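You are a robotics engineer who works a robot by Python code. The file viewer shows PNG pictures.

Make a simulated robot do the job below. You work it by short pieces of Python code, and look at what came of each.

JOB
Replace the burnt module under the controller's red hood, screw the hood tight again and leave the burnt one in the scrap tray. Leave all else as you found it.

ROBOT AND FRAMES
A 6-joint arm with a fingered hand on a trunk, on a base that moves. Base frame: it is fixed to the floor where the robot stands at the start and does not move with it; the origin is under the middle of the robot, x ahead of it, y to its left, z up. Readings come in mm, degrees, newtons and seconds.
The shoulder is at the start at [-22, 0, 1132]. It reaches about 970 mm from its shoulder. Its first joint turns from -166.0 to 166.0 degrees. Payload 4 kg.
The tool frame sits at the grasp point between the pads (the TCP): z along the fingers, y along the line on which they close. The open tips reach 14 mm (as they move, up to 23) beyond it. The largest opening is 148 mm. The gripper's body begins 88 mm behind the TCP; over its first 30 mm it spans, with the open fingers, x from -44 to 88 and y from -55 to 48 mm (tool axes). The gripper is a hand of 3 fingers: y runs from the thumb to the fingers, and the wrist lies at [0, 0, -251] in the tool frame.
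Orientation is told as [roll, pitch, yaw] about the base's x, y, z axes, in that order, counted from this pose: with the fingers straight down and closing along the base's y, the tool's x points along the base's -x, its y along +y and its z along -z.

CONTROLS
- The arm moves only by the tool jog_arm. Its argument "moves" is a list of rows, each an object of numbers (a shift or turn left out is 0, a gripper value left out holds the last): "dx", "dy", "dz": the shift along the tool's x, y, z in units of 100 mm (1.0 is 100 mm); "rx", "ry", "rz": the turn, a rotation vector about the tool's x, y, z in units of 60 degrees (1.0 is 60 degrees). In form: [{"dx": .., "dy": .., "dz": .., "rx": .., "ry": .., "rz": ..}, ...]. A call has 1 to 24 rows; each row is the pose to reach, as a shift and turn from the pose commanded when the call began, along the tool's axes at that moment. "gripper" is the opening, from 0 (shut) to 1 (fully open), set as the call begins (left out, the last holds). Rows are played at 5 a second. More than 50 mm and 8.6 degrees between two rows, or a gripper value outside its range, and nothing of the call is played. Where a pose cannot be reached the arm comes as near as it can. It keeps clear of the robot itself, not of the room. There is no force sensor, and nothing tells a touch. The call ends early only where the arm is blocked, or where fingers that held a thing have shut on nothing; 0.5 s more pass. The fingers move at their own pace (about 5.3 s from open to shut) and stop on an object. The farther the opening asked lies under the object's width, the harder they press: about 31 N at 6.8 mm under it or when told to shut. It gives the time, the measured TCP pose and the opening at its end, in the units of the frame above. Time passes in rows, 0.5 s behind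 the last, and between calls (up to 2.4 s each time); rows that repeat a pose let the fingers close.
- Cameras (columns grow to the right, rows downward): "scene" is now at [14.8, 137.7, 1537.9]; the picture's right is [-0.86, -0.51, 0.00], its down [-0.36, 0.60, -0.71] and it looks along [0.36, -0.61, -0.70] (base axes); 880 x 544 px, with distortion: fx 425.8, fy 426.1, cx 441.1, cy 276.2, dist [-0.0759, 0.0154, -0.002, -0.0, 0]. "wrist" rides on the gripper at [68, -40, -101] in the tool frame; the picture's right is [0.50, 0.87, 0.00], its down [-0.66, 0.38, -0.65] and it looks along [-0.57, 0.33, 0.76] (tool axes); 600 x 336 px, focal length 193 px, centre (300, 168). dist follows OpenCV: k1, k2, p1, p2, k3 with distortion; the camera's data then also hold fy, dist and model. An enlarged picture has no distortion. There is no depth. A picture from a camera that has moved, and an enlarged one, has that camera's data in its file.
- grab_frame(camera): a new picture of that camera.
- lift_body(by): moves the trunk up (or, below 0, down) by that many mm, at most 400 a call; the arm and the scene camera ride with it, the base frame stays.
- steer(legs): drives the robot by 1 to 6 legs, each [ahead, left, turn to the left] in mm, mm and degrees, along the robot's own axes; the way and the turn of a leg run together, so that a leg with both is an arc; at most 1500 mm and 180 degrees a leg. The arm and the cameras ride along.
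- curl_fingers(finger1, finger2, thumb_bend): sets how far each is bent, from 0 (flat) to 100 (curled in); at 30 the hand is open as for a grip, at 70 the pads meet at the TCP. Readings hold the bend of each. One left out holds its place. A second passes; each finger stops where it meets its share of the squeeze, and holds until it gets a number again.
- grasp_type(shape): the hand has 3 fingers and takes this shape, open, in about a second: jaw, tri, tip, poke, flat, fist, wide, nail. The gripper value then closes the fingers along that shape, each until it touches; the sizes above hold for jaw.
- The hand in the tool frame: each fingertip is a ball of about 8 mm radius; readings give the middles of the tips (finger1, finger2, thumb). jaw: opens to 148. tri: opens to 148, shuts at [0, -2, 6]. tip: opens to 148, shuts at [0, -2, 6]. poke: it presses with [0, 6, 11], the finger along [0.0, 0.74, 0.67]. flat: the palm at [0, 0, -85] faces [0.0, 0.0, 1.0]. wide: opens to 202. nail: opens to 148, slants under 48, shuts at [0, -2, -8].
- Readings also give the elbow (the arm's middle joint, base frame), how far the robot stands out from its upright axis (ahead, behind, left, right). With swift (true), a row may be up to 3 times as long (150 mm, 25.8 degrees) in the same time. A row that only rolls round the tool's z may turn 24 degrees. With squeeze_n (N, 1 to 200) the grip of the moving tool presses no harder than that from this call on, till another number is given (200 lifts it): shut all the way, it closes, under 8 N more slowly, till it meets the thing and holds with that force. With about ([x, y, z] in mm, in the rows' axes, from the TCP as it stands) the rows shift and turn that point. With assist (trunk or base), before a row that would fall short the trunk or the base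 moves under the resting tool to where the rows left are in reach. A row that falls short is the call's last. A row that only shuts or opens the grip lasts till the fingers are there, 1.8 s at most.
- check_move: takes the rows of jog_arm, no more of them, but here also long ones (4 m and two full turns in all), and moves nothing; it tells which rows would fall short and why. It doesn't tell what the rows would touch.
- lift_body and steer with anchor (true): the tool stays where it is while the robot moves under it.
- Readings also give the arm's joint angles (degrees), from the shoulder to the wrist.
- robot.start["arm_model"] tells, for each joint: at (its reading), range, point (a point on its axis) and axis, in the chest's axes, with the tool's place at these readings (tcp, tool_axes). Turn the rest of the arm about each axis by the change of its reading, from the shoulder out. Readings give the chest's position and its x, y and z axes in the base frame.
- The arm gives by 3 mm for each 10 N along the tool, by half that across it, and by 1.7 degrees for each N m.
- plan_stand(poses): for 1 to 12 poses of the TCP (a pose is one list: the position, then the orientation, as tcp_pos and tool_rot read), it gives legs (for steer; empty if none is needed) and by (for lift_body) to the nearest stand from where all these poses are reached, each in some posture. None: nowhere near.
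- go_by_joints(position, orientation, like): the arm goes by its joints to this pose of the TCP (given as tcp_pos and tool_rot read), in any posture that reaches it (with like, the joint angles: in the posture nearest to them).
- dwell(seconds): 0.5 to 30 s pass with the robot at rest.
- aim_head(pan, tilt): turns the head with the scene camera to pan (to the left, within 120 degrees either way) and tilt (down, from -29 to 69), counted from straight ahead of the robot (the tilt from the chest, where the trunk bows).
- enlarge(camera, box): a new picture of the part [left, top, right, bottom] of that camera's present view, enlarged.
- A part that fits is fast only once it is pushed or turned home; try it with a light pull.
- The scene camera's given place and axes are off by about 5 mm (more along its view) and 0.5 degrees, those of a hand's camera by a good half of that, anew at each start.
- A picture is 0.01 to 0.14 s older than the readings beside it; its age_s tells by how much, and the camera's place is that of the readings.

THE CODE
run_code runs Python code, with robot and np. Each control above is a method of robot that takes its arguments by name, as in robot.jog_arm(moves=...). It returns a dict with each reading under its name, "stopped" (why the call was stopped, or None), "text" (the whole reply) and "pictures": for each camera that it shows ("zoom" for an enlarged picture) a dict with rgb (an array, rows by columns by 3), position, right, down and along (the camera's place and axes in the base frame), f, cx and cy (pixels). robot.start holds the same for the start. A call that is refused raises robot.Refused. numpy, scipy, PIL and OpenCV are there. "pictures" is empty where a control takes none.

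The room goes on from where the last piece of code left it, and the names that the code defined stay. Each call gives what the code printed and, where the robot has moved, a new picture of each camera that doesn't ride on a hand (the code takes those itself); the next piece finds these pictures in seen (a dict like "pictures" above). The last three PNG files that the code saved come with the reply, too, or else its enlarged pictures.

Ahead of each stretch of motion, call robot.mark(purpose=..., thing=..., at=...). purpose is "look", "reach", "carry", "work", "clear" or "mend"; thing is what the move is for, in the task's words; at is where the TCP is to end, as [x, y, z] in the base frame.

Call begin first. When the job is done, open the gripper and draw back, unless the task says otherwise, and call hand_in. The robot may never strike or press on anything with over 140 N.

Request:
begin()

```text
The code runs in /workdir/runs/start0.
clock: 0.0
tcp_pos: [446.1, -223.3, 993.7]
tool_rot: [-0.1, 0.0, 0.0]
width: 147.8
shape: jaw
bend: [30.0, 30.0, 30.0]
fingertips: [[71.1, 41.0, 5.7], [-71.5, 41.1, 5.2], [1.0, -83.3, 5.9]]
joint angles: [26.4, 24.8, 0.0, 97.8, 4.1, 51.0, -118.9]
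elbow: [188.0, -89.0, 1431.9]
trunk travel left (down, up): [-281.0, 36.0]
robot x, y, heading: [1.6, 2.6, -0.0]
stands out: [529.0, 273.0, 347.0, 315.0]
chest position: [-52.2, -0.8, 1136.0]
chest axes: [[0.9921, 0.0, -0.1251], [0.0, 1.0, 0.0], [0.1251, 0.0, 0.9921]]
head pan, tilt: [-59.3, 44.7]
at 0 s; pictures: scene
```

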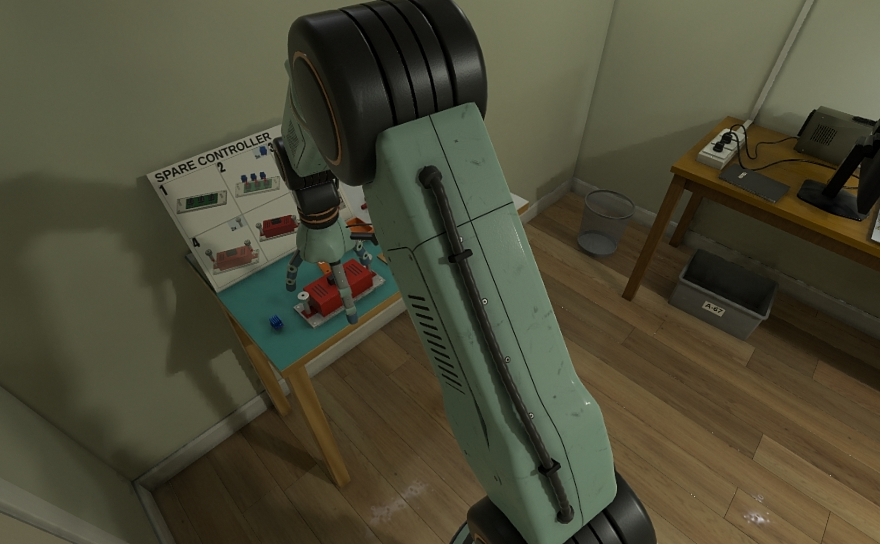

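```python
from PIL import Image
import json
print({k:v for k,v in robot.start.items() if k not in('pictures','text')})
def save(p,name,scale=1):
    im=Image.fromarray(p['rgb'])
    if scale!=1: im=im.resize((int(im.width*scale),int(im.height*scale)),Image.LANCZOS)
    im.save(name)
r=robot.enlarge(camera='scene',box=[140,110,340,300]); save(r['pictures']['zoom'],'a.png')
print({k:v for k,v in r['pictures']['zoom'].items() if k!='rgb'},r['pictures']['zoom']['rgb'].shape)
r=robot.enlarge(camera='scene',box=[250,200,420,350]); save(r['pictures']['zoom'],'b.png')
r=robot.grab_frame(camera='wrist'); save(r['pictures']['wrist'],'c.png',2)
print({k:v for k,v in r['pictures']['wrist'].items() if k!='rgb'})
```

```text
{'stopped': None, 'clock': 0.0, 'tcp_pos': [446.1, -223.3, 993.7], 'tool_rot': [-0.1, 0.0, 0.0], 'width': 147.8, 'shape': 'jaw', 'bend': [30.0, 30.0, 30.0], 'fingertips': [[71.1, 41.0, 5.7], [-71.5, 41.1, 5.2], [1.0, -83.3, 5.9]], 'joint angles': [26.4, 24.8, 0.0, 97.8, 4.1, 51.0, -118.9], 'elbow': [188.0, -89.0, 1431.9], 'trunk travel left (down, up)': [-281.0, 36.0], 'robot x, y, heading': [1.6, 2.6, -0.0], 'stands out': [529.0, 273.0, 347.0, 315.0], 'chest position': [-52.2, -0.8, 1136.0], 'chest axes': [[0.9921, 0.0, -0.1251], [0.0, 1.0, 0.0], [0.1251, 0.0, 0.9921]], 'head pan, tilt': [-59.3, 44.7], 'arm_model': {'at': [26.45, 24.83, 0.0, 97.77, 4.11, 51.03, -118.86], 'range': [[-164.0, 164.0], [-84.0, 118.0], [0.0, 0.0], [2.0, 147.0], [-164.0, 164.0], [-115.0, 115.0], [-172.0, 172.0]], 'point': [[30.0, 0.0, -167.5], [30.0, 0.0, 0.0], [72.2, -21.0, 101.9], [201.7, -85.4, 323.8], [303.4, -136.0, 296.3], [480.7, -224.2, 169.6], [489.5, -224.2, 100.2]], 'axis': [[0.0, 0.0, -1.0], [0.4454, 0.8954, 0.0], [0.0, 0.0, 0.0], [0.4454, 0.8954, 0.0], [0.7543, -0.3752, -0.5388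], [0.4788, 0.8759, 0.0604], [0.1251, 0.0, -0.9921]], 'slides': [False, False, False, False, False, False, False], 'tcp': [512.1, -224.2, -79.1], 'tool_axes': [[-0.9921, -0.0001, -0.1251], [-0.0001, 1.0, 0.0], [0.1251, 0.0, -0.9921]]}}
{'position': array([  14.8,  137.7, 1537.9]), 'right': array([-0.8598, -0.5107,  0.    ]), 'down': array([-0.359 ,  0.6044, -0.7113]), 'along': array([ 0.3632, -0.6115, -0.7029]), 'f': 1163.4, 'cx': 1009.4, 'cy': 473.2, 'age_s': 0.028} (542, 880, 3)
{'position': array([ 375.6, -264.4, 1094.6]), 'right': array([-5.006e-01,  8.657e-01, -2.000e-04]), 'down': array([0.6545, 0.3786, 0.6545]), 'along': array([ 0.5667,  0.3274, -0.7561]), 'f': 192.6, 'cx': 300.0, 'cy': 168.0, 'age_s': 0.039}
at 0 s; pictures: a.png, b.png, c.png
```

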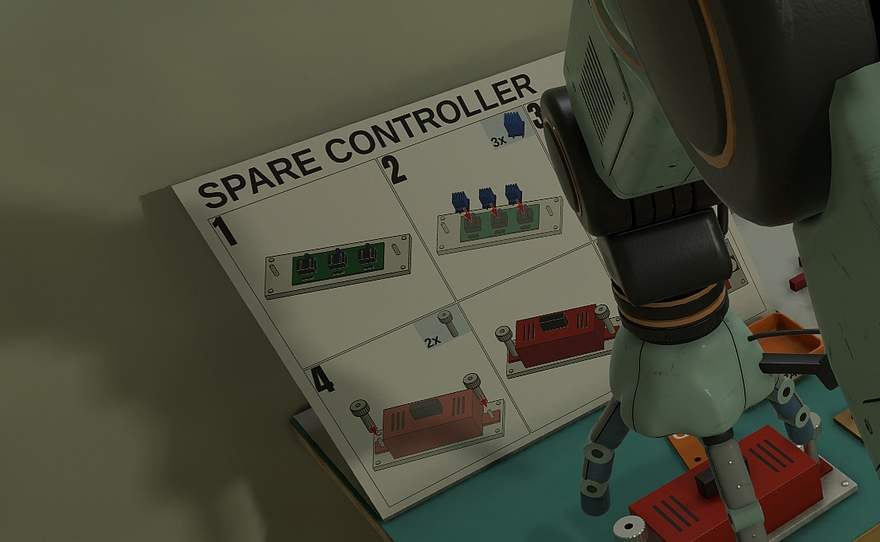

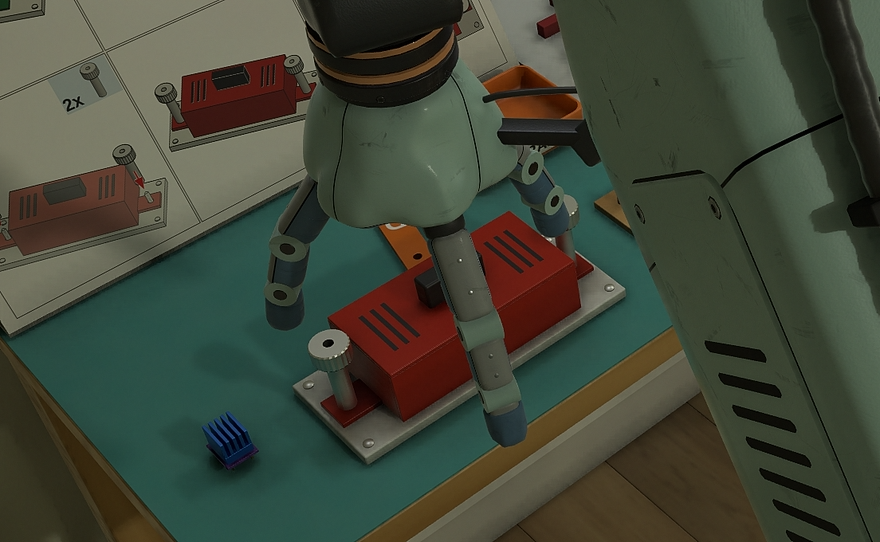

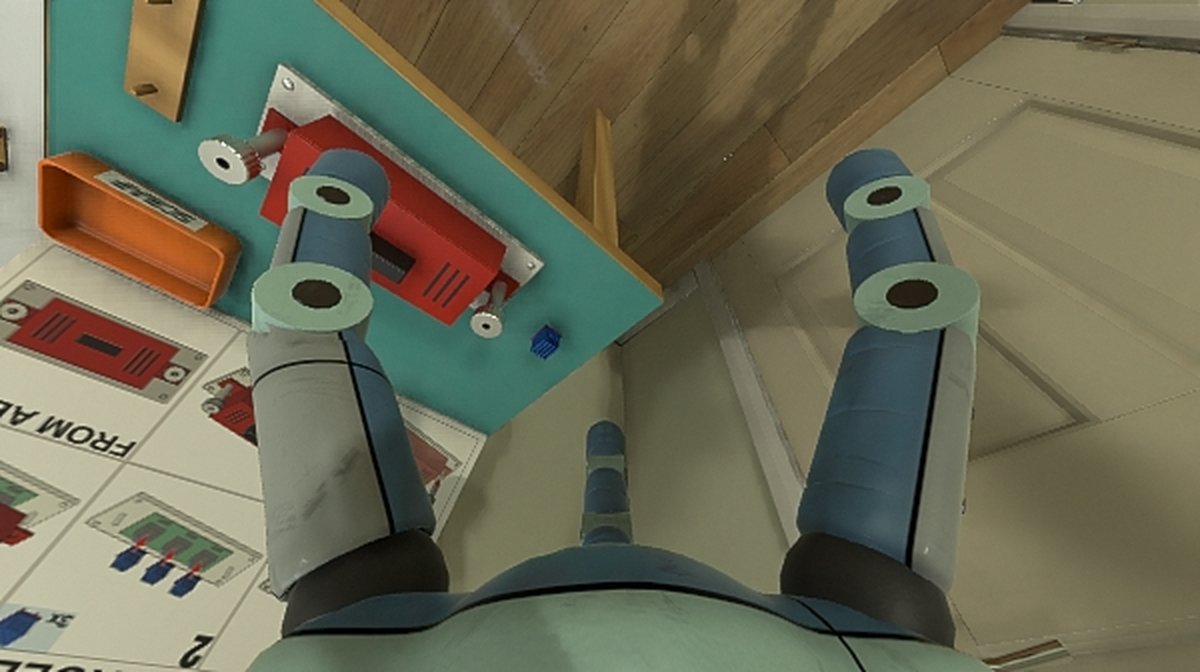

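```python
S0=robot.grab_frame(camera='scene')['pictures']['scene']
W0=robot.grab_frame(camera='wrist')['pictures']['wrist']
def zoom(cam,box,name=None):
    p=robot.enlarge(camera=cam,box=box)['pictures']['zoom']
    if name: save(p,name)
    return p
Wz1=zoom('wrist',[0,0,300,168],'a.png')
Wz2=zoom('wrist',[0,130,240,336],'b.png')
Wz3=zoom('wrist',[200,110,330,200],'c.png')
for p in (Wz1,Wz2,Wz3): print({k:v for k,v in p.items() if k!='rgb'},p['rgb'].shape)
```

```text
{'position': array([ 375.6, -264.4, 1094.6]), 'right': array([-5.006e-01,  8.657e-01, -2.000e-04]), 'down': array([0.6545, 0.3786, 0.6545]), 'along': array([ 0.5667,  0.3274, -0.7561]), 'f': 385.2, 'cx': 600.0, 'cy': 336.0, 'age_s': 0.039} (336, 600, 3)
{'position': array([ 375.6, -264.4, 1094.6]), 'right': array([-5.006e-01,  8.657e-01, -2.000e-04]), 'down': array([0.6545, 0.3786, 0.6545]), 'along': array([ 0.5667,  0.3274, -0.7561]), 'f': 314.1, 'cx': 489.3, 'cy': 62.0, 'age_s': 0.039} (336, 600, 3)
{'position': array([ 375.6, -264.4, 1094.6]), 'right': array([-5.006e-01,  8.657e-01, -2.000e-04]), 'down': array([0.6545, 0.3786, 0.6545]), 'along': array([ 0.5667,  0.3274, -0.7561]), 'f': 719.0, 'cx': 430.7, 'cy': 216.5, 'age_s': 0.039} (336, 600, 3)
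at 0 s; pictures: a.png, b.png, c.png
```

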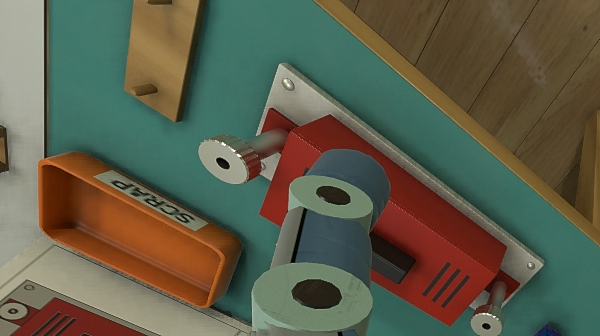

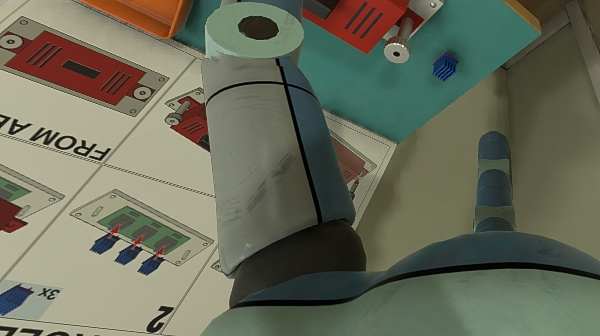

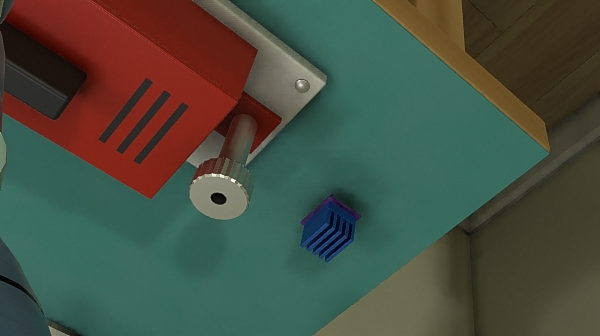

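```python
Sz1=zoom('scene',[260,275,360,345],'a.png')
Sz2=zoom('scene',[320,215,420,295],'b.png')
Sz3=zoom('scene',[165,140,290,220],'c.png')
```

```text
at 0 s; pictures: a.png, b.png, c.png
```

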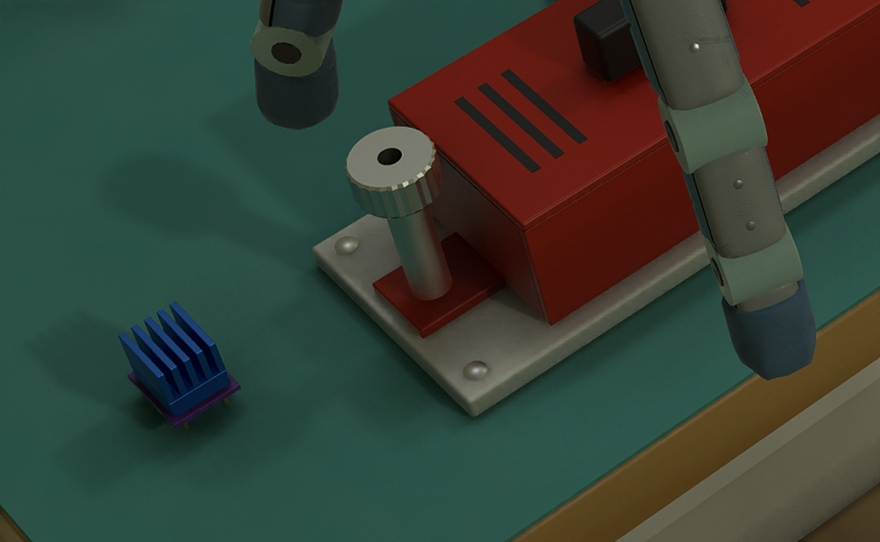

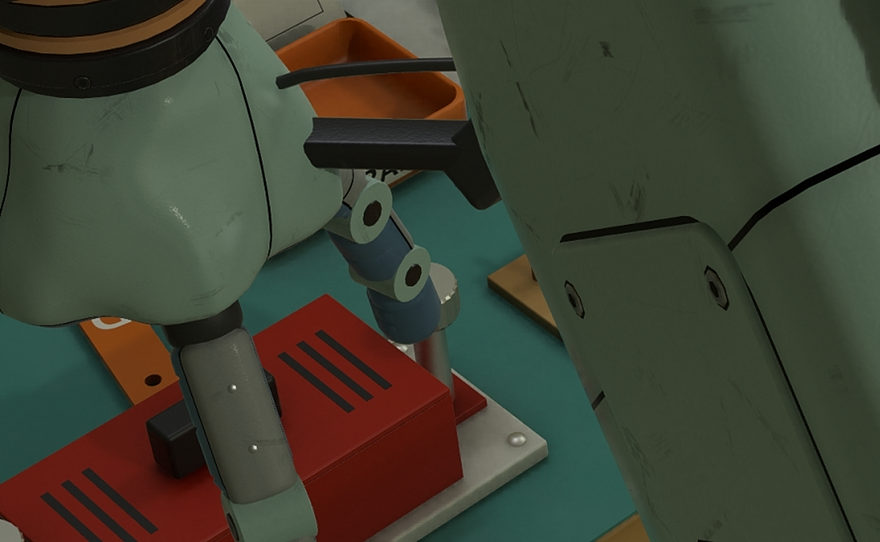

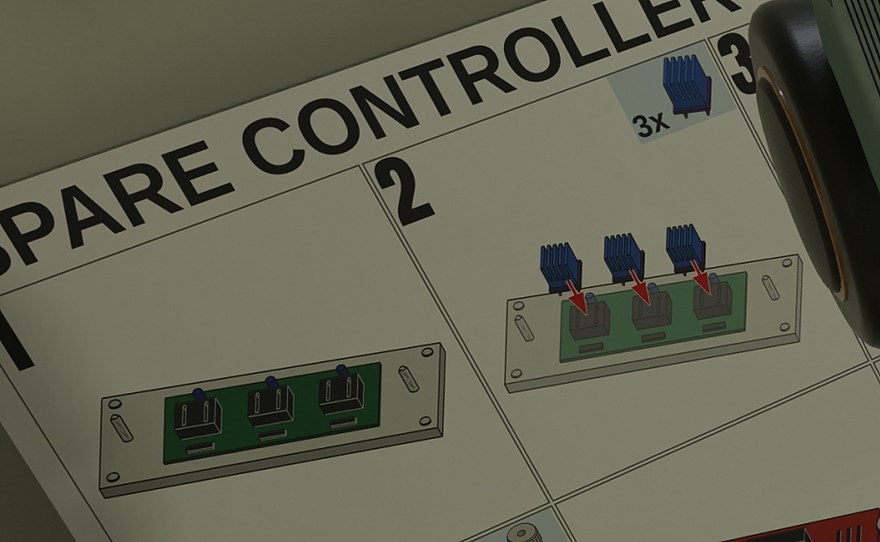

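```python
import cv2
from scipy.spatial.transform import Rotation as Rot
np.set_printoptions(precision=1,suppress=True)
def ray(p,u,v):
    if 'dist' in p and p['dist'] is not None:
        K=np.array([[p['f'],0,p['cx']],[0,p.get('fy',p['f']),p['cy']],[0,0,1]])
        x,y=cv2.undistortPoints(np.array([[[u,v]]],float),K,np.array(p['dist'],float))[0,0]
    else:
        x,y=(u-p['cx'])/p['f'],(v-p['cy'])/p['f']
    d=np.array(p['along'])+x*np.array(p['right'])+y*np.array(p['down'])
    return np.array(p['position'],float),d/np.linalg.norm(d)
def tri(*obs):
    A=np.zeros((3,3));b=np.zeros(3);rs=[ray(*o) for o in obs]
    for o,d in rs:
        M=np.eye(3)-np.outer(d,d);A+=M;b+=M@o
    X=np.linalg.solve(A,b)
    return X,[round(float(np.linalg.norm(np.cross(X-o,d))),1) for o,d in rs]
def onz(p,u,v,z):
    o,d=ray(p,u,v);return o+d*(z-o[2])/d[2]
def proj(p,X):
    d=np.array(X,float)-p['position'];z=d@p['along']
    x,y=d@p['right']/z,d@p['down']/z
    if 'dist' in p and p['dist'] is not None:
        k1,k2,p1,p2,k3=p['dist'];r2=x*x+y*y;k=1+k1*r2+k2*r2*r2+k3*r2**3
        x,y=x*k+2*p1*x*y+p2*(r2+2*x*x),y*k+p1*(r2+2*y*y)+2*p2*x*y
    return np.array([p['cx']+p['f']*x,p['cy']+p.get('fy',p['f'])*y])
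pts={'nutA':[(Sz1,389,156),(Wz3,219,199)],'rivet++':[(Sz1,475,370),(Wz3,302,86)],'plate++':[(Sz1,473,404),(Wz3,327,77)],
'hood++':[(Sz1,524,226),(Wz3,238,101)],'hood+-':[(Sz1,389,101),(Wz3,151,198)],'hood--':[(Sz2,328,294),(Wz1,260,213)],'hood-+':[(Sz2,448,390),(Wz1,291,129)],
'rivet-+':[(Sz2,517,439),(Wz1,288,84)],'plate-+':[(Sz2,548,443),(Wz1,280,63)],'tablecorner':[(S0,280,372),(Wz3,549,152)],'sparetop':[(Sz1,168,335),(Wz3,327,236)],'wood':[(Sz2,488,277),(Wz1,176,121)]}
for k,v in pts.items(): print(k,*tri(*v))
print({k:v for k,v in S0.items() if k!='rgb'})
```

```text
nutA [ 590.4 -245.2  860.7] [2.4, 2.4]
rivet++ [ 558.2 -229.1  802.7] [2.8, 2.8]
plate++ [ 550.2 -220.4  800.9] [3.8, 3.8]
hood++ [ 551.2 -254.   845.3] [2.6, 2.6]
hood+- [ 620.4 -270.9  844. ] [2.4, 2.4]
hood-- [ 590.  -412.9  838.8] [1.9, 1.9]
hood-+ [ 514.7 -389.6  849. ] [2.7, 2.7]
rivet-+ [ 508.1 -412.7  809.3] [2.0, 2.0]
plate-+ [ 499.  -418.3  807.3] [1.9, 1.9]
tablecorner [ 537.5 -101.   792.1] [3.5, 3.5]
sparetop [ 627.2 -184.2  819.2] [5.0, 5.0]
wood [ 560.5 -467.3  821. ] [1.9, 1.9]
{'position': array([  14.8,  137.7, 1537.9]), 'right': array([-0.9, -0.5,  0. ]), 'down': array([-0.4,  0.6, -0.7]), 'along': array([ 0.4, -0.6, -0.7]), 'f': 425.8, 'cx': 441.1, 'cy': 276.2, 'fy': 426.1, 'dist': array([-0.1,  0. , -0. , -0. ,  0. ]), 'model': 'radial', 'age_s': 0.028}
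at 0 s; pictures: none, as the robot has not moved
```

```python
from PIL import ImageDraw
def projN(p,X):
    d=X-p['position'];z=d@p['along']
    x,y=d@p['right']/z,d@p['down']/z
    if 'dist' in p and p['dist'] is not None:
        k1,k2,p1,p2,k3=p['dist'];r2=x*x+y*y;k=1+k1*r2+k2*r2*r2+k3*r2**3
        x,y=x*k+2*p1*x*y+p2*(r2+2*x*x),y*k+p1*(r2+2*y*y)+2*p2*x*y
    u=p['cx']+p['f']*x;v=p['cy']+p.get('fy',p['f'])*y
    u=np.where(z>0,u,-1);v=np.where(z>0,v,-1)
    return u,v
def topview(p,z,x0,x1,y0,y1,s,name,grid=50):
    xs=np.arange(x1,x0,-1/s);ys=np.arange(y1,y0,-1/s)
    X=np.stack(list(np.meshgrid(xs,ys,indexing='ij'))+[np.full((len(xs),len(ys)),z)],-1)
    u,v=projN(p,X)
    im=Image.fromarray(cv2.remap(p['rgb'],(u-0.5).astype('f4'),(v-0.5).astype('f4'),cv2.INTER_CUBIC))
    d=ImageDraw.Draw(im,'RGBA')
    for x in np.arange(np.ceil(x0/grid)*grid,x1,grid):
        d.line([0,(x1-x)*s,im.width,(x1-x)*s],fill=(255,255,0,70));d.text((2,(x1-x)*s),'x%d'%x,fill=(255,255,0,255))
    for y in np.arange(np.ceil(y0/grid)*grid,y1,grid):
        d.line([(y1-y)*s,0,(y1-y)*s,im.height],fill=(255,255,0,70));d.text(((y1-y)*s,2),'y%d'%y,fill=(255,255,0,255))
    im.save(name);return im
Sz4=zoom('scene',[170,180,450,380])
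topview(Sz4,794,400,900,-650,-50,1.6,'a.png');topview(W0,794,400,900,-650,-50,1.6,'b.png')
zoom('scene',[400,150,880,544],'c.png');
```

```text
at 0 s; pictures: a.png, b.png, c.png
```

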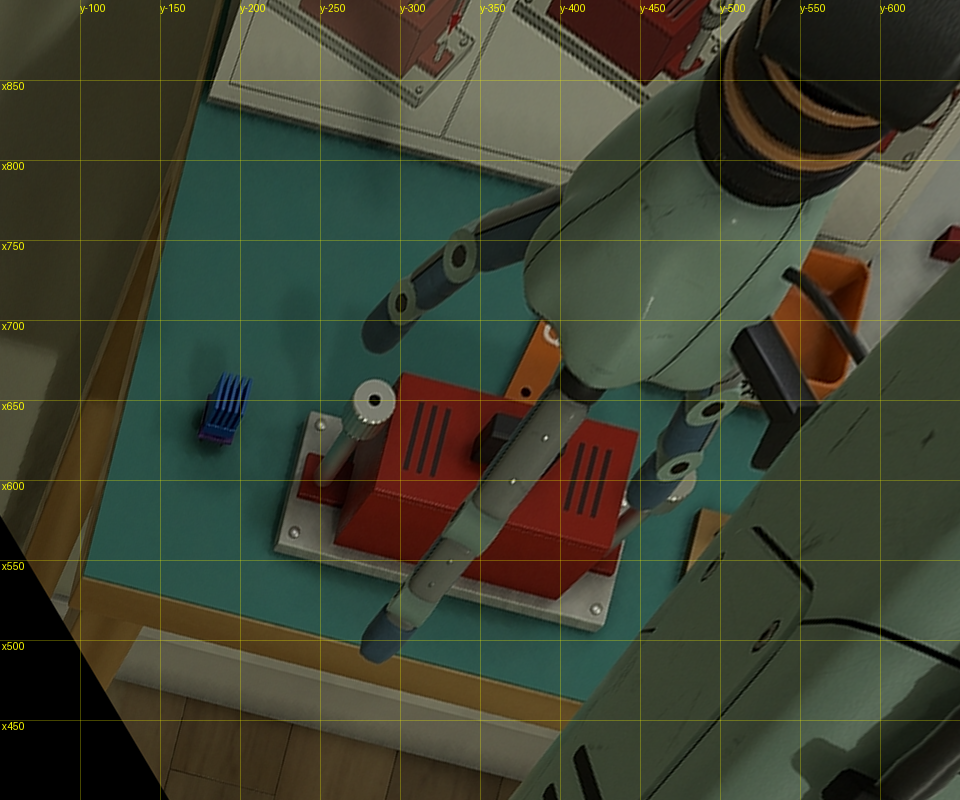

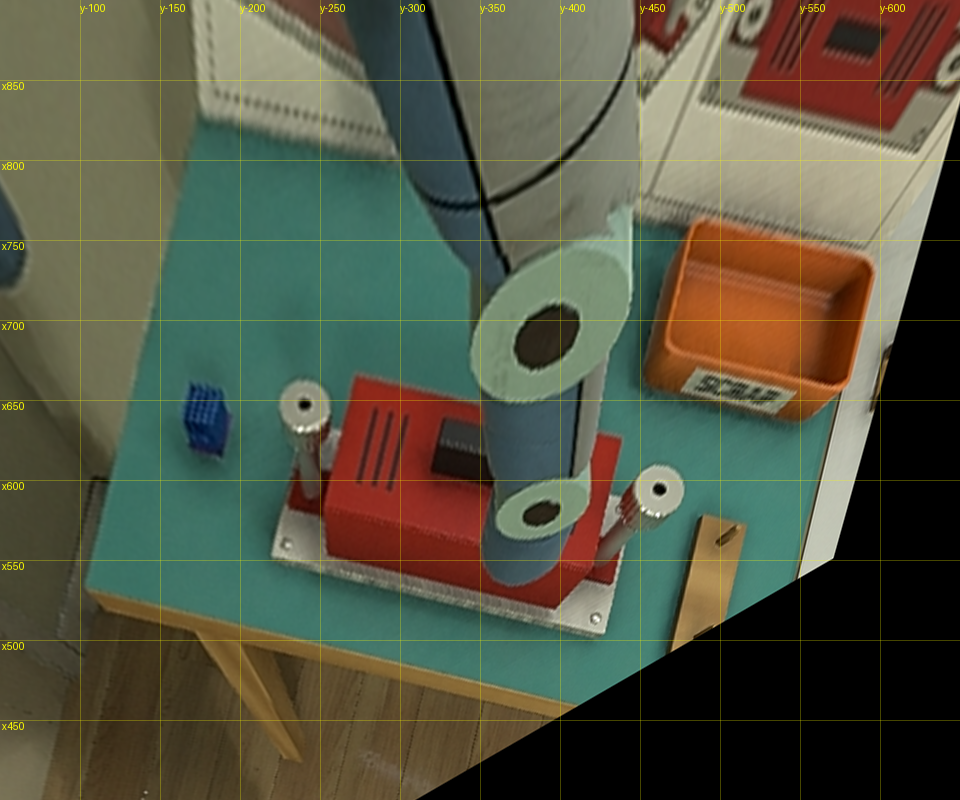

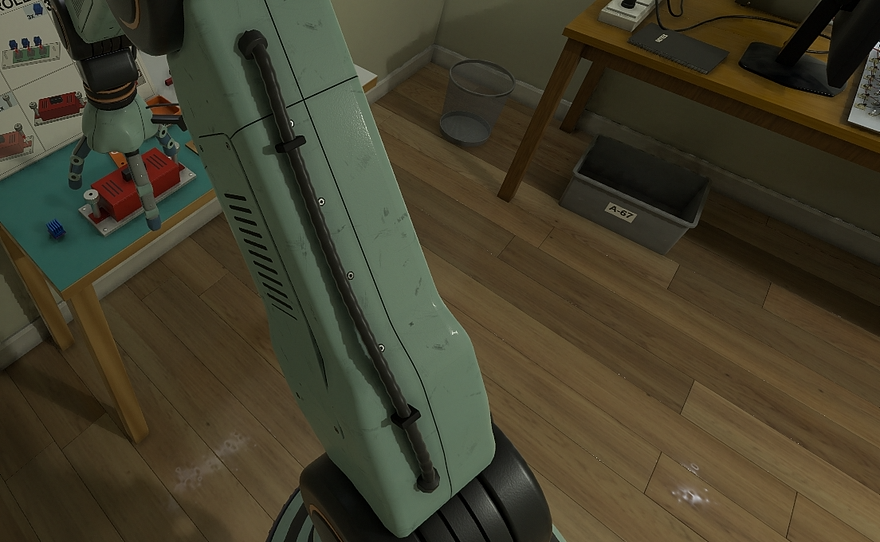

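```python
poses=[[590,-245,865,0,0,-104],[546,-415,865,0,0,-104],[685,-505,830,0,0,-104],[685,-505,900,0,0,-104],[720,-260,860,0,0,-104],[720,-260,930,0,0,-104],[627,-184,820,0,0,-104]]
print(robot.plan_stand(poses=poses)['text'])
```

```text
legs: [[225.0, -225.0, 0.0]]
by: 0.0
at 0 s; pictures: scene
```

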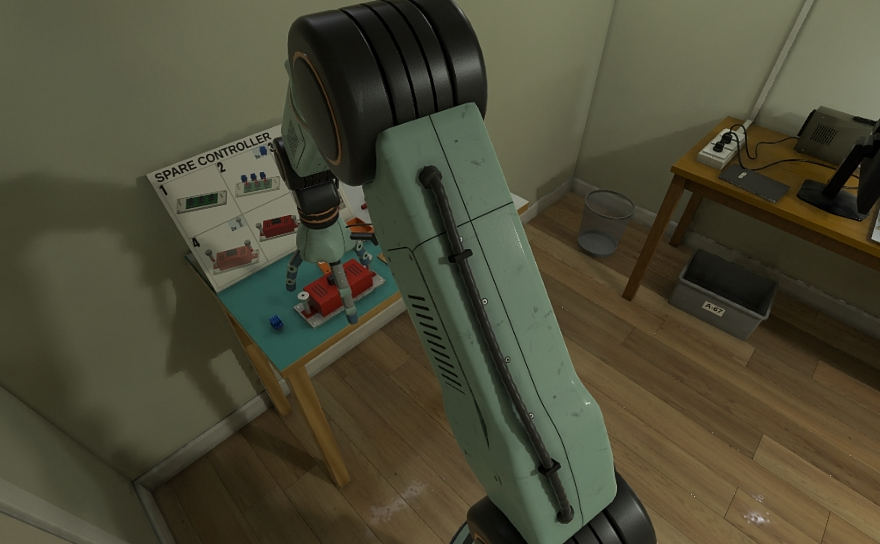

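```python
AM=robot.start['arm_model']
from scipy.optimize import least_squares
def fk_chest(q):
    p=np.array(AM['tcp'],float);R=np.array(AM['tool_axes'],float).T
    for i in range(6,-1,-1):
        a=np.array(AM['axis'][i],float)
        if np.linalg.norm(a)<.5: continue
        a/=np.linalg.norm(a);o=np.array(AM['point'][i])
        Q=Rot.from_rotvec(a*np.radians(q[i]-AM['at'][i])).as_matrix()
        p=o+Q@(p-o);R=Q@R
    return p,R
def fk(r):
    p,R=fk_chest(r['joint angles']);C=np.array(r['chest axes']).T
    return np.array(r['chest position'])+C@p,C@R
R0=np.diag([-1.,1,-1])
def Rof(rpy): return Rot.from_euler('xyz',rpy,degrees=True).as_matrix()@R0
def rpyof(R): return Rot.from_matrix(R@R0.T).as_euler('xyz',degrees=True)
def ik(P,R,cp,C,q0):
    def f(q):
        p,Q=fk_chest(q);p=cp+C@p;Q=C@Q
        return np.r_[p-P,300*Rot.from_matrix(Q@R.T).as_rotvec(),q[2]]
    lo=np.array(AM['range'])[:,0]-1e-3;hi=np.array(AM['range'])[:,1]+1e-3
    s=least_squares(f,np.clip(q0,lo+1e-4,hi-1e-4),bounds=(lo,hi));return s.x,np.linalg.norm(s.fun)
C=np.array(robot.start['chest axes']).T
for st in([100,-200],[140,-220],[170,-225]):
    print(st)
    for P in poses:
        q,e=ik(np.array(P[:3]),Rof(P[3:]),np.array(robot.start['chest position'])+[*st,0],C,[20,25,0,97,4,51,0]);print(P,q,round(e,1))
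```

```text
[100, -200]
[590, -245, 865, 0, 0, -104] [  5.   36.4  -0.  101.6   1.1  34.9   8.2] 0.0
[546, -415, 865, 0, 0, -104] [ 24.7  37.1  -0.  101.4   5.2  35.1 -14.7] 0.0
[685, -505, 830, 0, 0, -104] [ 26.5  63.1   0.   51.7   3.7  58.8 -14.3] 0.0
[685, -505, 900, 0, 0, -104] [ 26.9  56.9  -0.   52.5   3.6  64.3 -14.3] 0.0
[720, -260, 860, 0, 0, -104] [ 5.3 53.2  0.  66.   0.8 53.7  8.3] 0.0
[720, -260, 930, 0, 0, -104] [ 5.4 47.2  0.  65.5  0.8 60.2  8.3] 0.0
[627, -184, 820, 0, 0, -104] [-1.7 45.1 -0.  92.5 -0.4 35.2 16. ] 0.0
[140, -220]
[590, -245, 865, 0, 0, -104] [  2.9  32.4   0.  110.5   0.7  29.9  10.4] 0.0
[546, -415, 865, 0, 0, -104] [ 24.5  32.8   0.  111.1   6.   29.7 -15.5] 0.0
[685, -505, 830, 0, 0, -104] [ 26.5  55.2   0.   69.    4.2  49.5 -15.1] 0.0
[685, -505, 900, 0, 0, -104] [ 26.9  48.6   0.   69.6   3.9  55.5 -14.9] 0.0
[720, -260, 860, 0, 0, -104] [ 3.7 47.1 -0.  79.   0.6 46.7  9.9] 0.0
[720, -260, 930, 0, 0, -104] [ 3.8 40.7 -0.  78.6  0.6 53.6  9.9] 0.0
[627, -184, 820, 0, 0, -104] [ -4.1  41.4   0.  101.6  -1.   29.8  19. ] 0.0
[170, -225]
[590, -245, 865, 0, 0, -104] [  2.5  29.8   0.  116.7   0.7  26.3  10.9] 0.0
[546, -415, 865, 0, 0, -104] [ 25.5  30.3  -0.  117.1   7.   26.3 -17.5] 0.0
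[685, -505, 830, 0, 0, -104] [ 27.4  51.2  -0.   78.    4.7  44.5 -16.5] 0.0
[685, -505, 900, 0, 0, -104] [ 27.7  44.3   0.   78.5   4.3  50.8 -16.3] 0.0
[720, -260, 860, 0, 0, -104] [ 3.4 43.3  0.  87.3  0.6 42.2 10.1] 0.0
[720, -260, 930, 0, 0, -104] [ 3.5 36.5  0.  86.9  0.6 49.4 10.2] 0.0
[627, -184, 820, 0, 0, -104] [ -4.9  38.9   0.  108.   -1.4  26.   20.2] 0.0
at 0 s; pictures: none, as the robot has not moved
```

```python
robot.mark(purpose='reach',thing='right thumb nut of the red hood',at=[546,-418,994])
r=robot.steer(legs=[[100,-195,0]]);print(r['text'])
r=robot.aim_head(pan=-35,tilt=46);print(r['text'])
print(fk(r)[0],rpyof(fk(r)[1]))
W1=robot.grab_frame(camera='wrist')['pictures']['wrist'];save(W1,'a.png',2)
print({k:v for k,v in W1.items() if k!='rgb'})
```

```text
clock: 2.6
tcp_pos: [546.9, -418.9, 993.1]
tool_rot: [-0.1, 0.0, 0.1]
width: 147.8
shape: jaw
bend: [30.0, 30.0, 30.0]
fingertips: [[71.1, 41.0, 5.7], [-71.5, 41.1, 5.2], [1.0, -83.3, 5.9]]
joint angles: [26.4, 24.8, 0.0, 97.8, 4.1, 51.0, -118.9]
elbow: [288.2, -279.0, 1429.4]
trunk travel left (down, up): [-281.0, 36.0]
robot x, y, heading: [102.5, -194.5, -0.1]
stands out: [529.0, 273.0, 347.0, 315.0]
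chest position: [47.7, -194.9, 1135.6]
chest axes: [[0.9921, 0.0018, -0.1254], [-0.0018, 1.0, 0.0003], [0.1254, -0.0001, 0.9921]]
head pan, tilt: [-59.3, 44.7]
clock: 3.9
tcp_pos: [546.8, -418.8, 993.2]
tool_rot: [-0.1, 0.0, 0.1]
width: 147.8
shape: jaw
bend: [30.0, 30.0, 30.0]
fingertips: [[71.1, 41.0, 5.7], [-71.5, 41.1, 5.2], [1.0, -83.3, 5.9]]
joint angles: [26.4, 24.8, 0.0, 97.8, 4.1, 51.0, -118.9]
elbow: [289.3, -276.3, 1435.3]
trunk travel left (down, up): [-281.0, 36.0]
robot x, y, heading: [102.6, -194.7, -0.1]
stands out: [529.0, 273.0, 360.0, 315.0]
chest position: [47.5, -194.8, 1135.6]
chest axes: [[0.9921, 0.0017, -0.1252], [-0.0017, 1.0, 0.0], [0.1252, 0.0002, 0.9921]]
head pan, tilt: [-35.0, 46.0]
[ 546.2 -417.7  993.1] [-0.  -0.   0.2]
{'position': array([ 475.9, -457.7, 1095.3]), 'right': array([-0.5,  0.9,  0. ]), 'down': array([0.7, 0.4, 0.7]), 'along': array([ 0.6,  0.3, -0.8]), 'f': 192.6, 'cx': 300.0, 'cy': 168.0, 'age_s': 0.028}
at 4 s; pictures: scene, a.png
```

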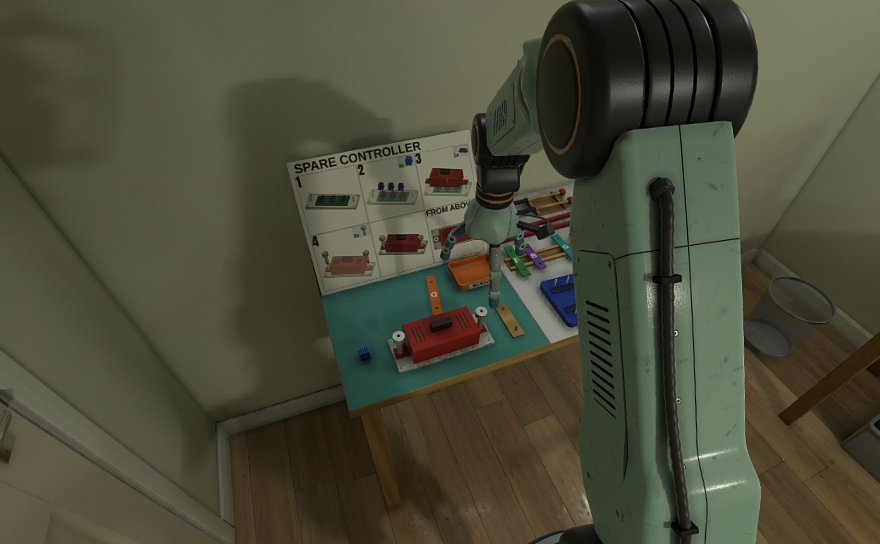

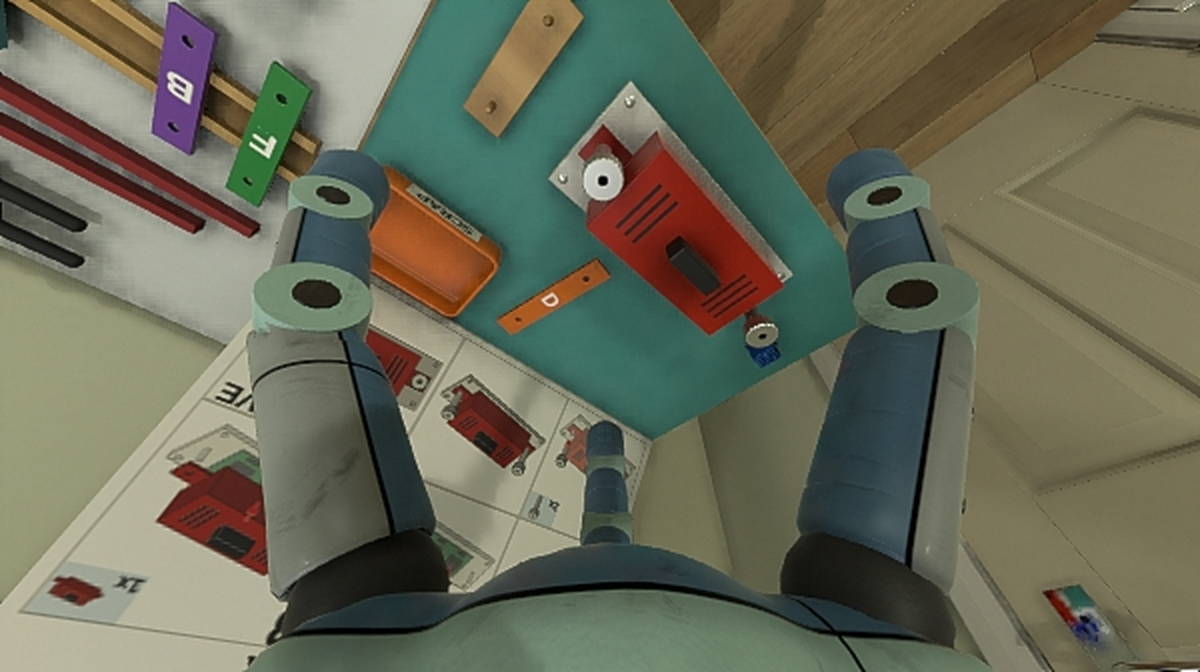

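```python
S1=seen['scene'];r1=r
S1a=zoom('scene',[440,280,586,370],'a.png')
S1b=zoom('scene',[345,295,491,385],'b.png')
W1a=zoom('wrist',[210,0,400,110]);save(W1a,'c.png',2)
W1b=zoom('wrist',[300,95,460,190])
print({k:v for k,v in S1a.items() if k!='rgb'})
```

```text
{'position': array([ 139.5,  -32.1, 1535.9]), 'right': array([-0.6, -0.8,  0. ]), 'down': array([-0.6,  0.4, -0.7]), 'along': array([ 0.6, -0.4, -0.7]), 'f': 2525.8, 'cx': 7.7, 'cy': -22.6, 'age_s': 0.051}
at 4 s; pictures: a.png, b.png, c.png
```

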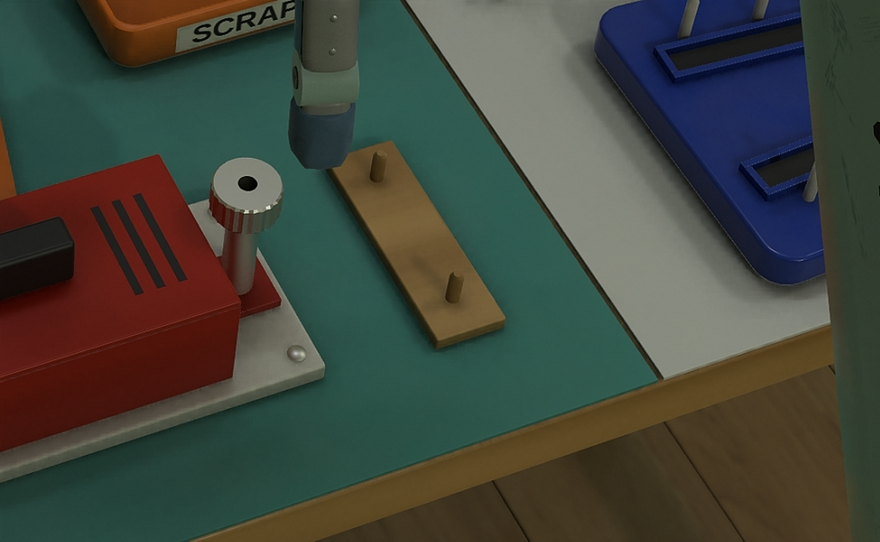

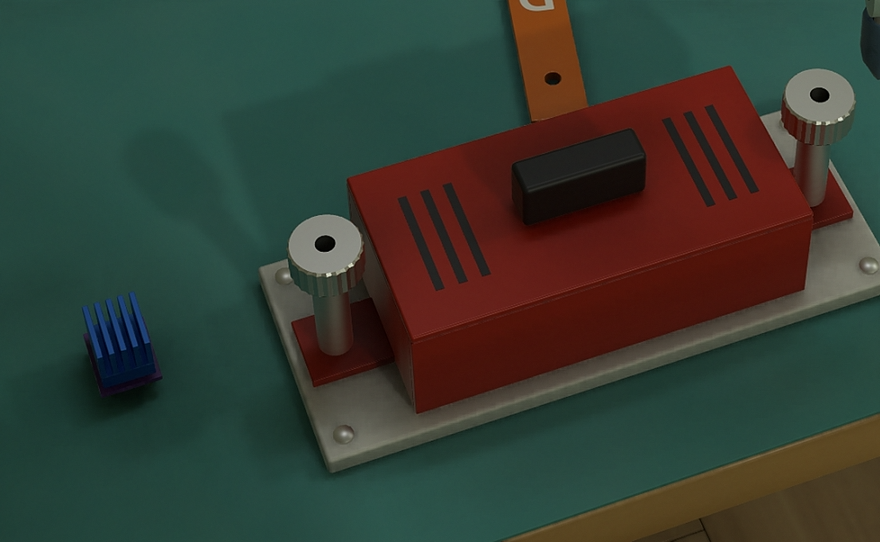

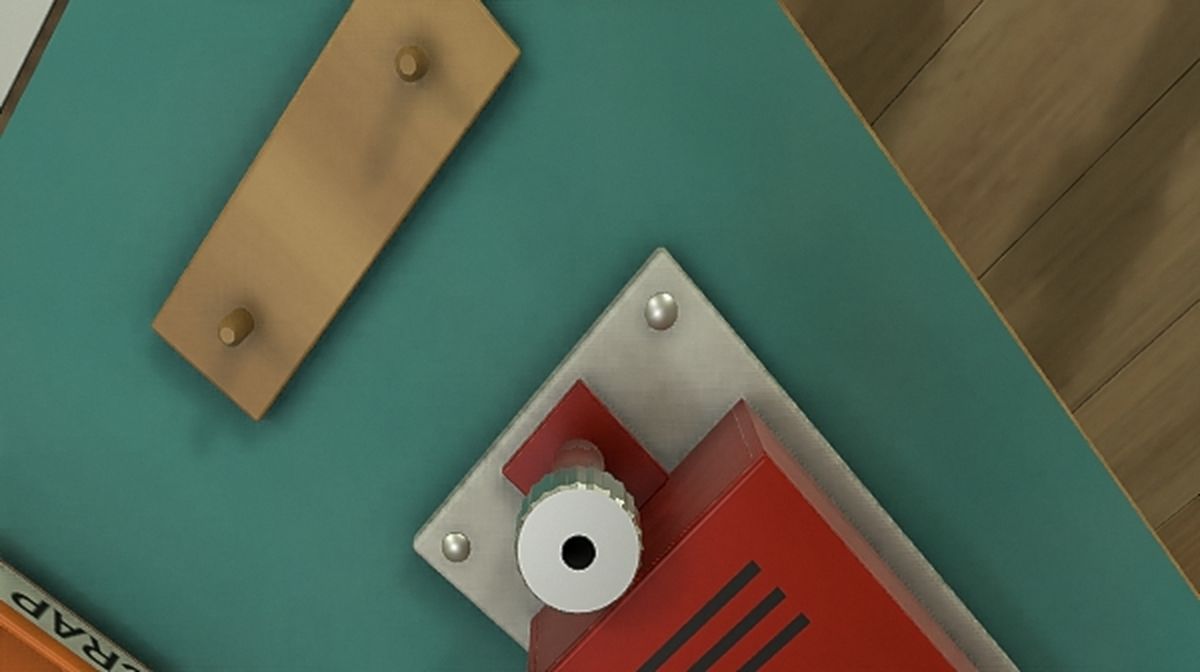

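```python
pts={'nutB':[(S1a,247,183),(W1a,289,276),(Wz1,223,163)],
'nutA':[(Sz1,389,156),(Wz3,219,199),(S1b,325,243)],
'rivet-+':[(S1a,296,353),(W1a,330.5,155.5),(Wz1,288,84)],
'hood-+':[(S1a,240,300),(W1a,382.5,228),(Wz1,291,129)],
'peg1top':[(S1a,380,154),(W1a,114,168),(Wz1,134,91)],
'peg2top':[(S1a,457,274),(W1a,204,32.5)],
'wood1':[(S1a,390,141),(W1a,76,163)],'wood2':[(S1a,505,319),(W1a,260.5,25)],
'plate-+':[(S1a,325,366),(W1a,330.5,123.5)],'tab':[(S1a,281,298),(W1a,290,189.5)],
}
for k,v in pts.items(): print(k,*tri(*v), tri(*v[1:])[0] if len(v)>2 else '')
print(np.linalg.norm(onz(S1a,210,185,861)-onz(S1a,284,185,861)),np.linalg.norm(onz(W1a,258.5,276,861)-onz(W1a,321,276,861)),np.linalg.norm(onz(W1a,280.5,276,861)-onz(W1a,297.5,276,861)))
save(W1b,'a.png',2)
```

```text
nutB [ 544.4 -415.9  862.4] [1.3, 0.5, 1.0] [ 543.6 -416.3  863.4]
nutA [ 590.  -245.   860.8] [2.7, 2.1, 0.7] [ 590.9 -245.2  857.3]
rivet-+ [ 509.1 -415.5  804.2] [1.9, 0.9, 1.2] [ 508.3 -416.1  805.6]
hood-+ [ 514.4 -390.8  847.2] [1.8, 0.4, 1.5] [ 513.5 -391.4  847.7]
peg1top [ 556.7 -493.1  813.9] [1.4, 0.3, 1.1] [ 556.1 -493.4  815.1]
peg2top [ 498.5 -478.9  812.8] [1.0, 1.0] 
wood1 [ 569.  -510.5  796.3] [0.8, 0.8] 
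wood2 [ 477.6 -467.5  822.9] [9.1, 9.1] 
plate-+ [ 500.2 -421.1  800.8] [1.5, 1.5] 
tab [ 529.1 -424.   806.3] [1.3, 1.3] 
25.454851556830576 24.404587296637533 6.638037782495885
at 4 s; pictures: a.png
```

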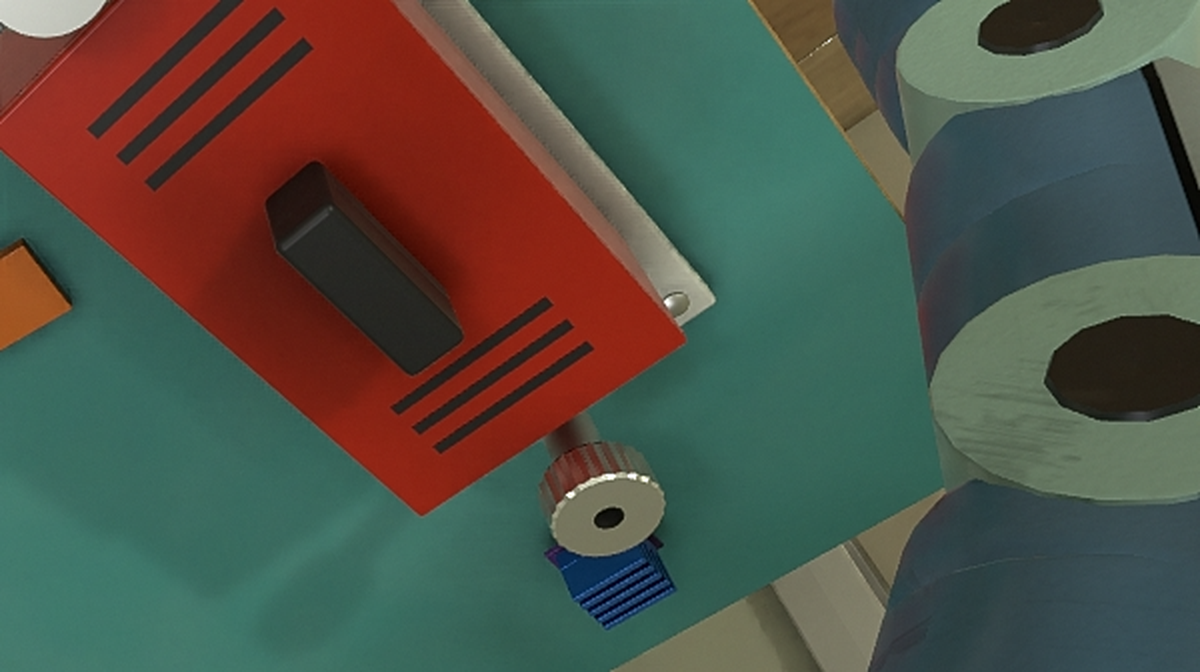

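```python
import time
cmdP=np.array([546.4,-418.1,993.3]);cmdYaw=0.1
LOG=[];VIEWS={}
def rows_for(poses):
    R=Rof([0,0,cmdYaw]);rows=[]
    for P in poses:
        d=R.T@(np.array(P[:3])-cmdP)/100
        rows.append(dict(dx=float(d[0]),dy=float(d[1]),dz=float(d[2]),rz=float(-(P[3]-cmdYaw)/60)))
    return rows
def seg(a,b,step=25,ang=8.4):
    a=np.array(a,float);b=np.array(b,float)
    n=int(max(1,np.ceil(np.linalg.norm(b[:3]-a[:3])/step-1e-9),np.ceil(abs(b[3]-a[3])/ang-1e-9)))
    return [a+(b-a)*(i+1)/n for i in range(n)]
def here(): return np.r_[cmdP,cmdYaw]
def path(*wps,start=None):
    a=here() if start is None else np.array(start,float);out=[]
    for w in wps:
        b=np.array(w[:4],float);out+=seg(a,b,*w[4:]);a=b
    return out
def brief(r):
    p,R=fk(r)
    print('t',r['clock'],'cmd',here(),'tcp',r['tcp_pos'],r['tool_rot'],'fk',p,'w',r['width'],'j7',r['joint angles'][6],'tips',r['fingertips'],'bend',r['bend'],'chest',r['chest position'],'STOP' if r['stopped'] else '',r['stopped'] or '')
def play(poses,w=None,quiet=False,**kw):
    global cmdP,cmdYaw,last
    assert len(poses)<=24,len(poses)
    if w is not None: kw['gripper']=float(np.clip(w/148,0,1))
    r=robot.jog_arm(moves=rows_for(poses),**kw)
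    cmdP=np.array(poses[-1][:3],float);cmdYaw=float(poses[-1][3]);last=r
    LOG.append((here(),{k:v for k,v in r.items() if k!='pictures'}))
    if not quiet or r['stopped']: brief(r)
    if r['stopped']: print(r['text']);raise RuntimeError('stopped')
    return r
def mosaic(n=3):
    tw,th=600//n,336//n;rows=[];p0=None
    for j in range(n):
        row=[]
        for i in range(n):
            p=zoom('wrist',[i*tw,j*th,(i+1)*tw,(j+1)*th]);row.append(p['rgb']);p0=p0 or p
        rows.append(np.hstack(row))
    q=dict(p0);q['rgb']=np.vstack(rows);return q
def zoomat(cam,X,mag=6,name=None,scale=1):
    p=robot.grab_frame(camera=cam)['pictures'][cam];u,v=proj(p,X);H,Wd=p['rgb'].shape[:2]
    w,h=Wd/mag,H/mag;l=float(np.clip(u-w/2,0,Wd-w));t=float(np.clip(v-h/2,0,H-h))
    q=zoom(cam,[round(l),round(t),round(l)+round(w),round(t)+round(h)]);q=dict(q);q['cmd']=here();q['cam']=cam
    if name: save(q,name,scale)
    return q
def view(name,n=3):
    m=mosaic(n);m['cmd']=here();m['cam']='wrist';m['r']={k:v for k,v in last.items() if k!='pictures'};VIEWS[name]=m;return m
last=r1
t=time.time();m=view('v1');print(time.time()-t,m['f'],m['cx'],m['cy'],m['rgb'].shape);save(m,'a.png')
P=path([544,-416,940,-140],[544,-416,895,-280])
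print(len(P));print(robot.check_move(moves=rows_for(P[1::2]))['text'])
```

```text
8.733047246932983 577.7 900.0 504.0 (1008, 1800, 3)
34
every row is in reach
fingertips at the last pose, as now bent (base frame): [[491.0, -479.0, 889.0], [516.0, -339.0, 889.0], [625.0, -430.0, 889.0]]
at 4 s; pictures: scene, a.png
```

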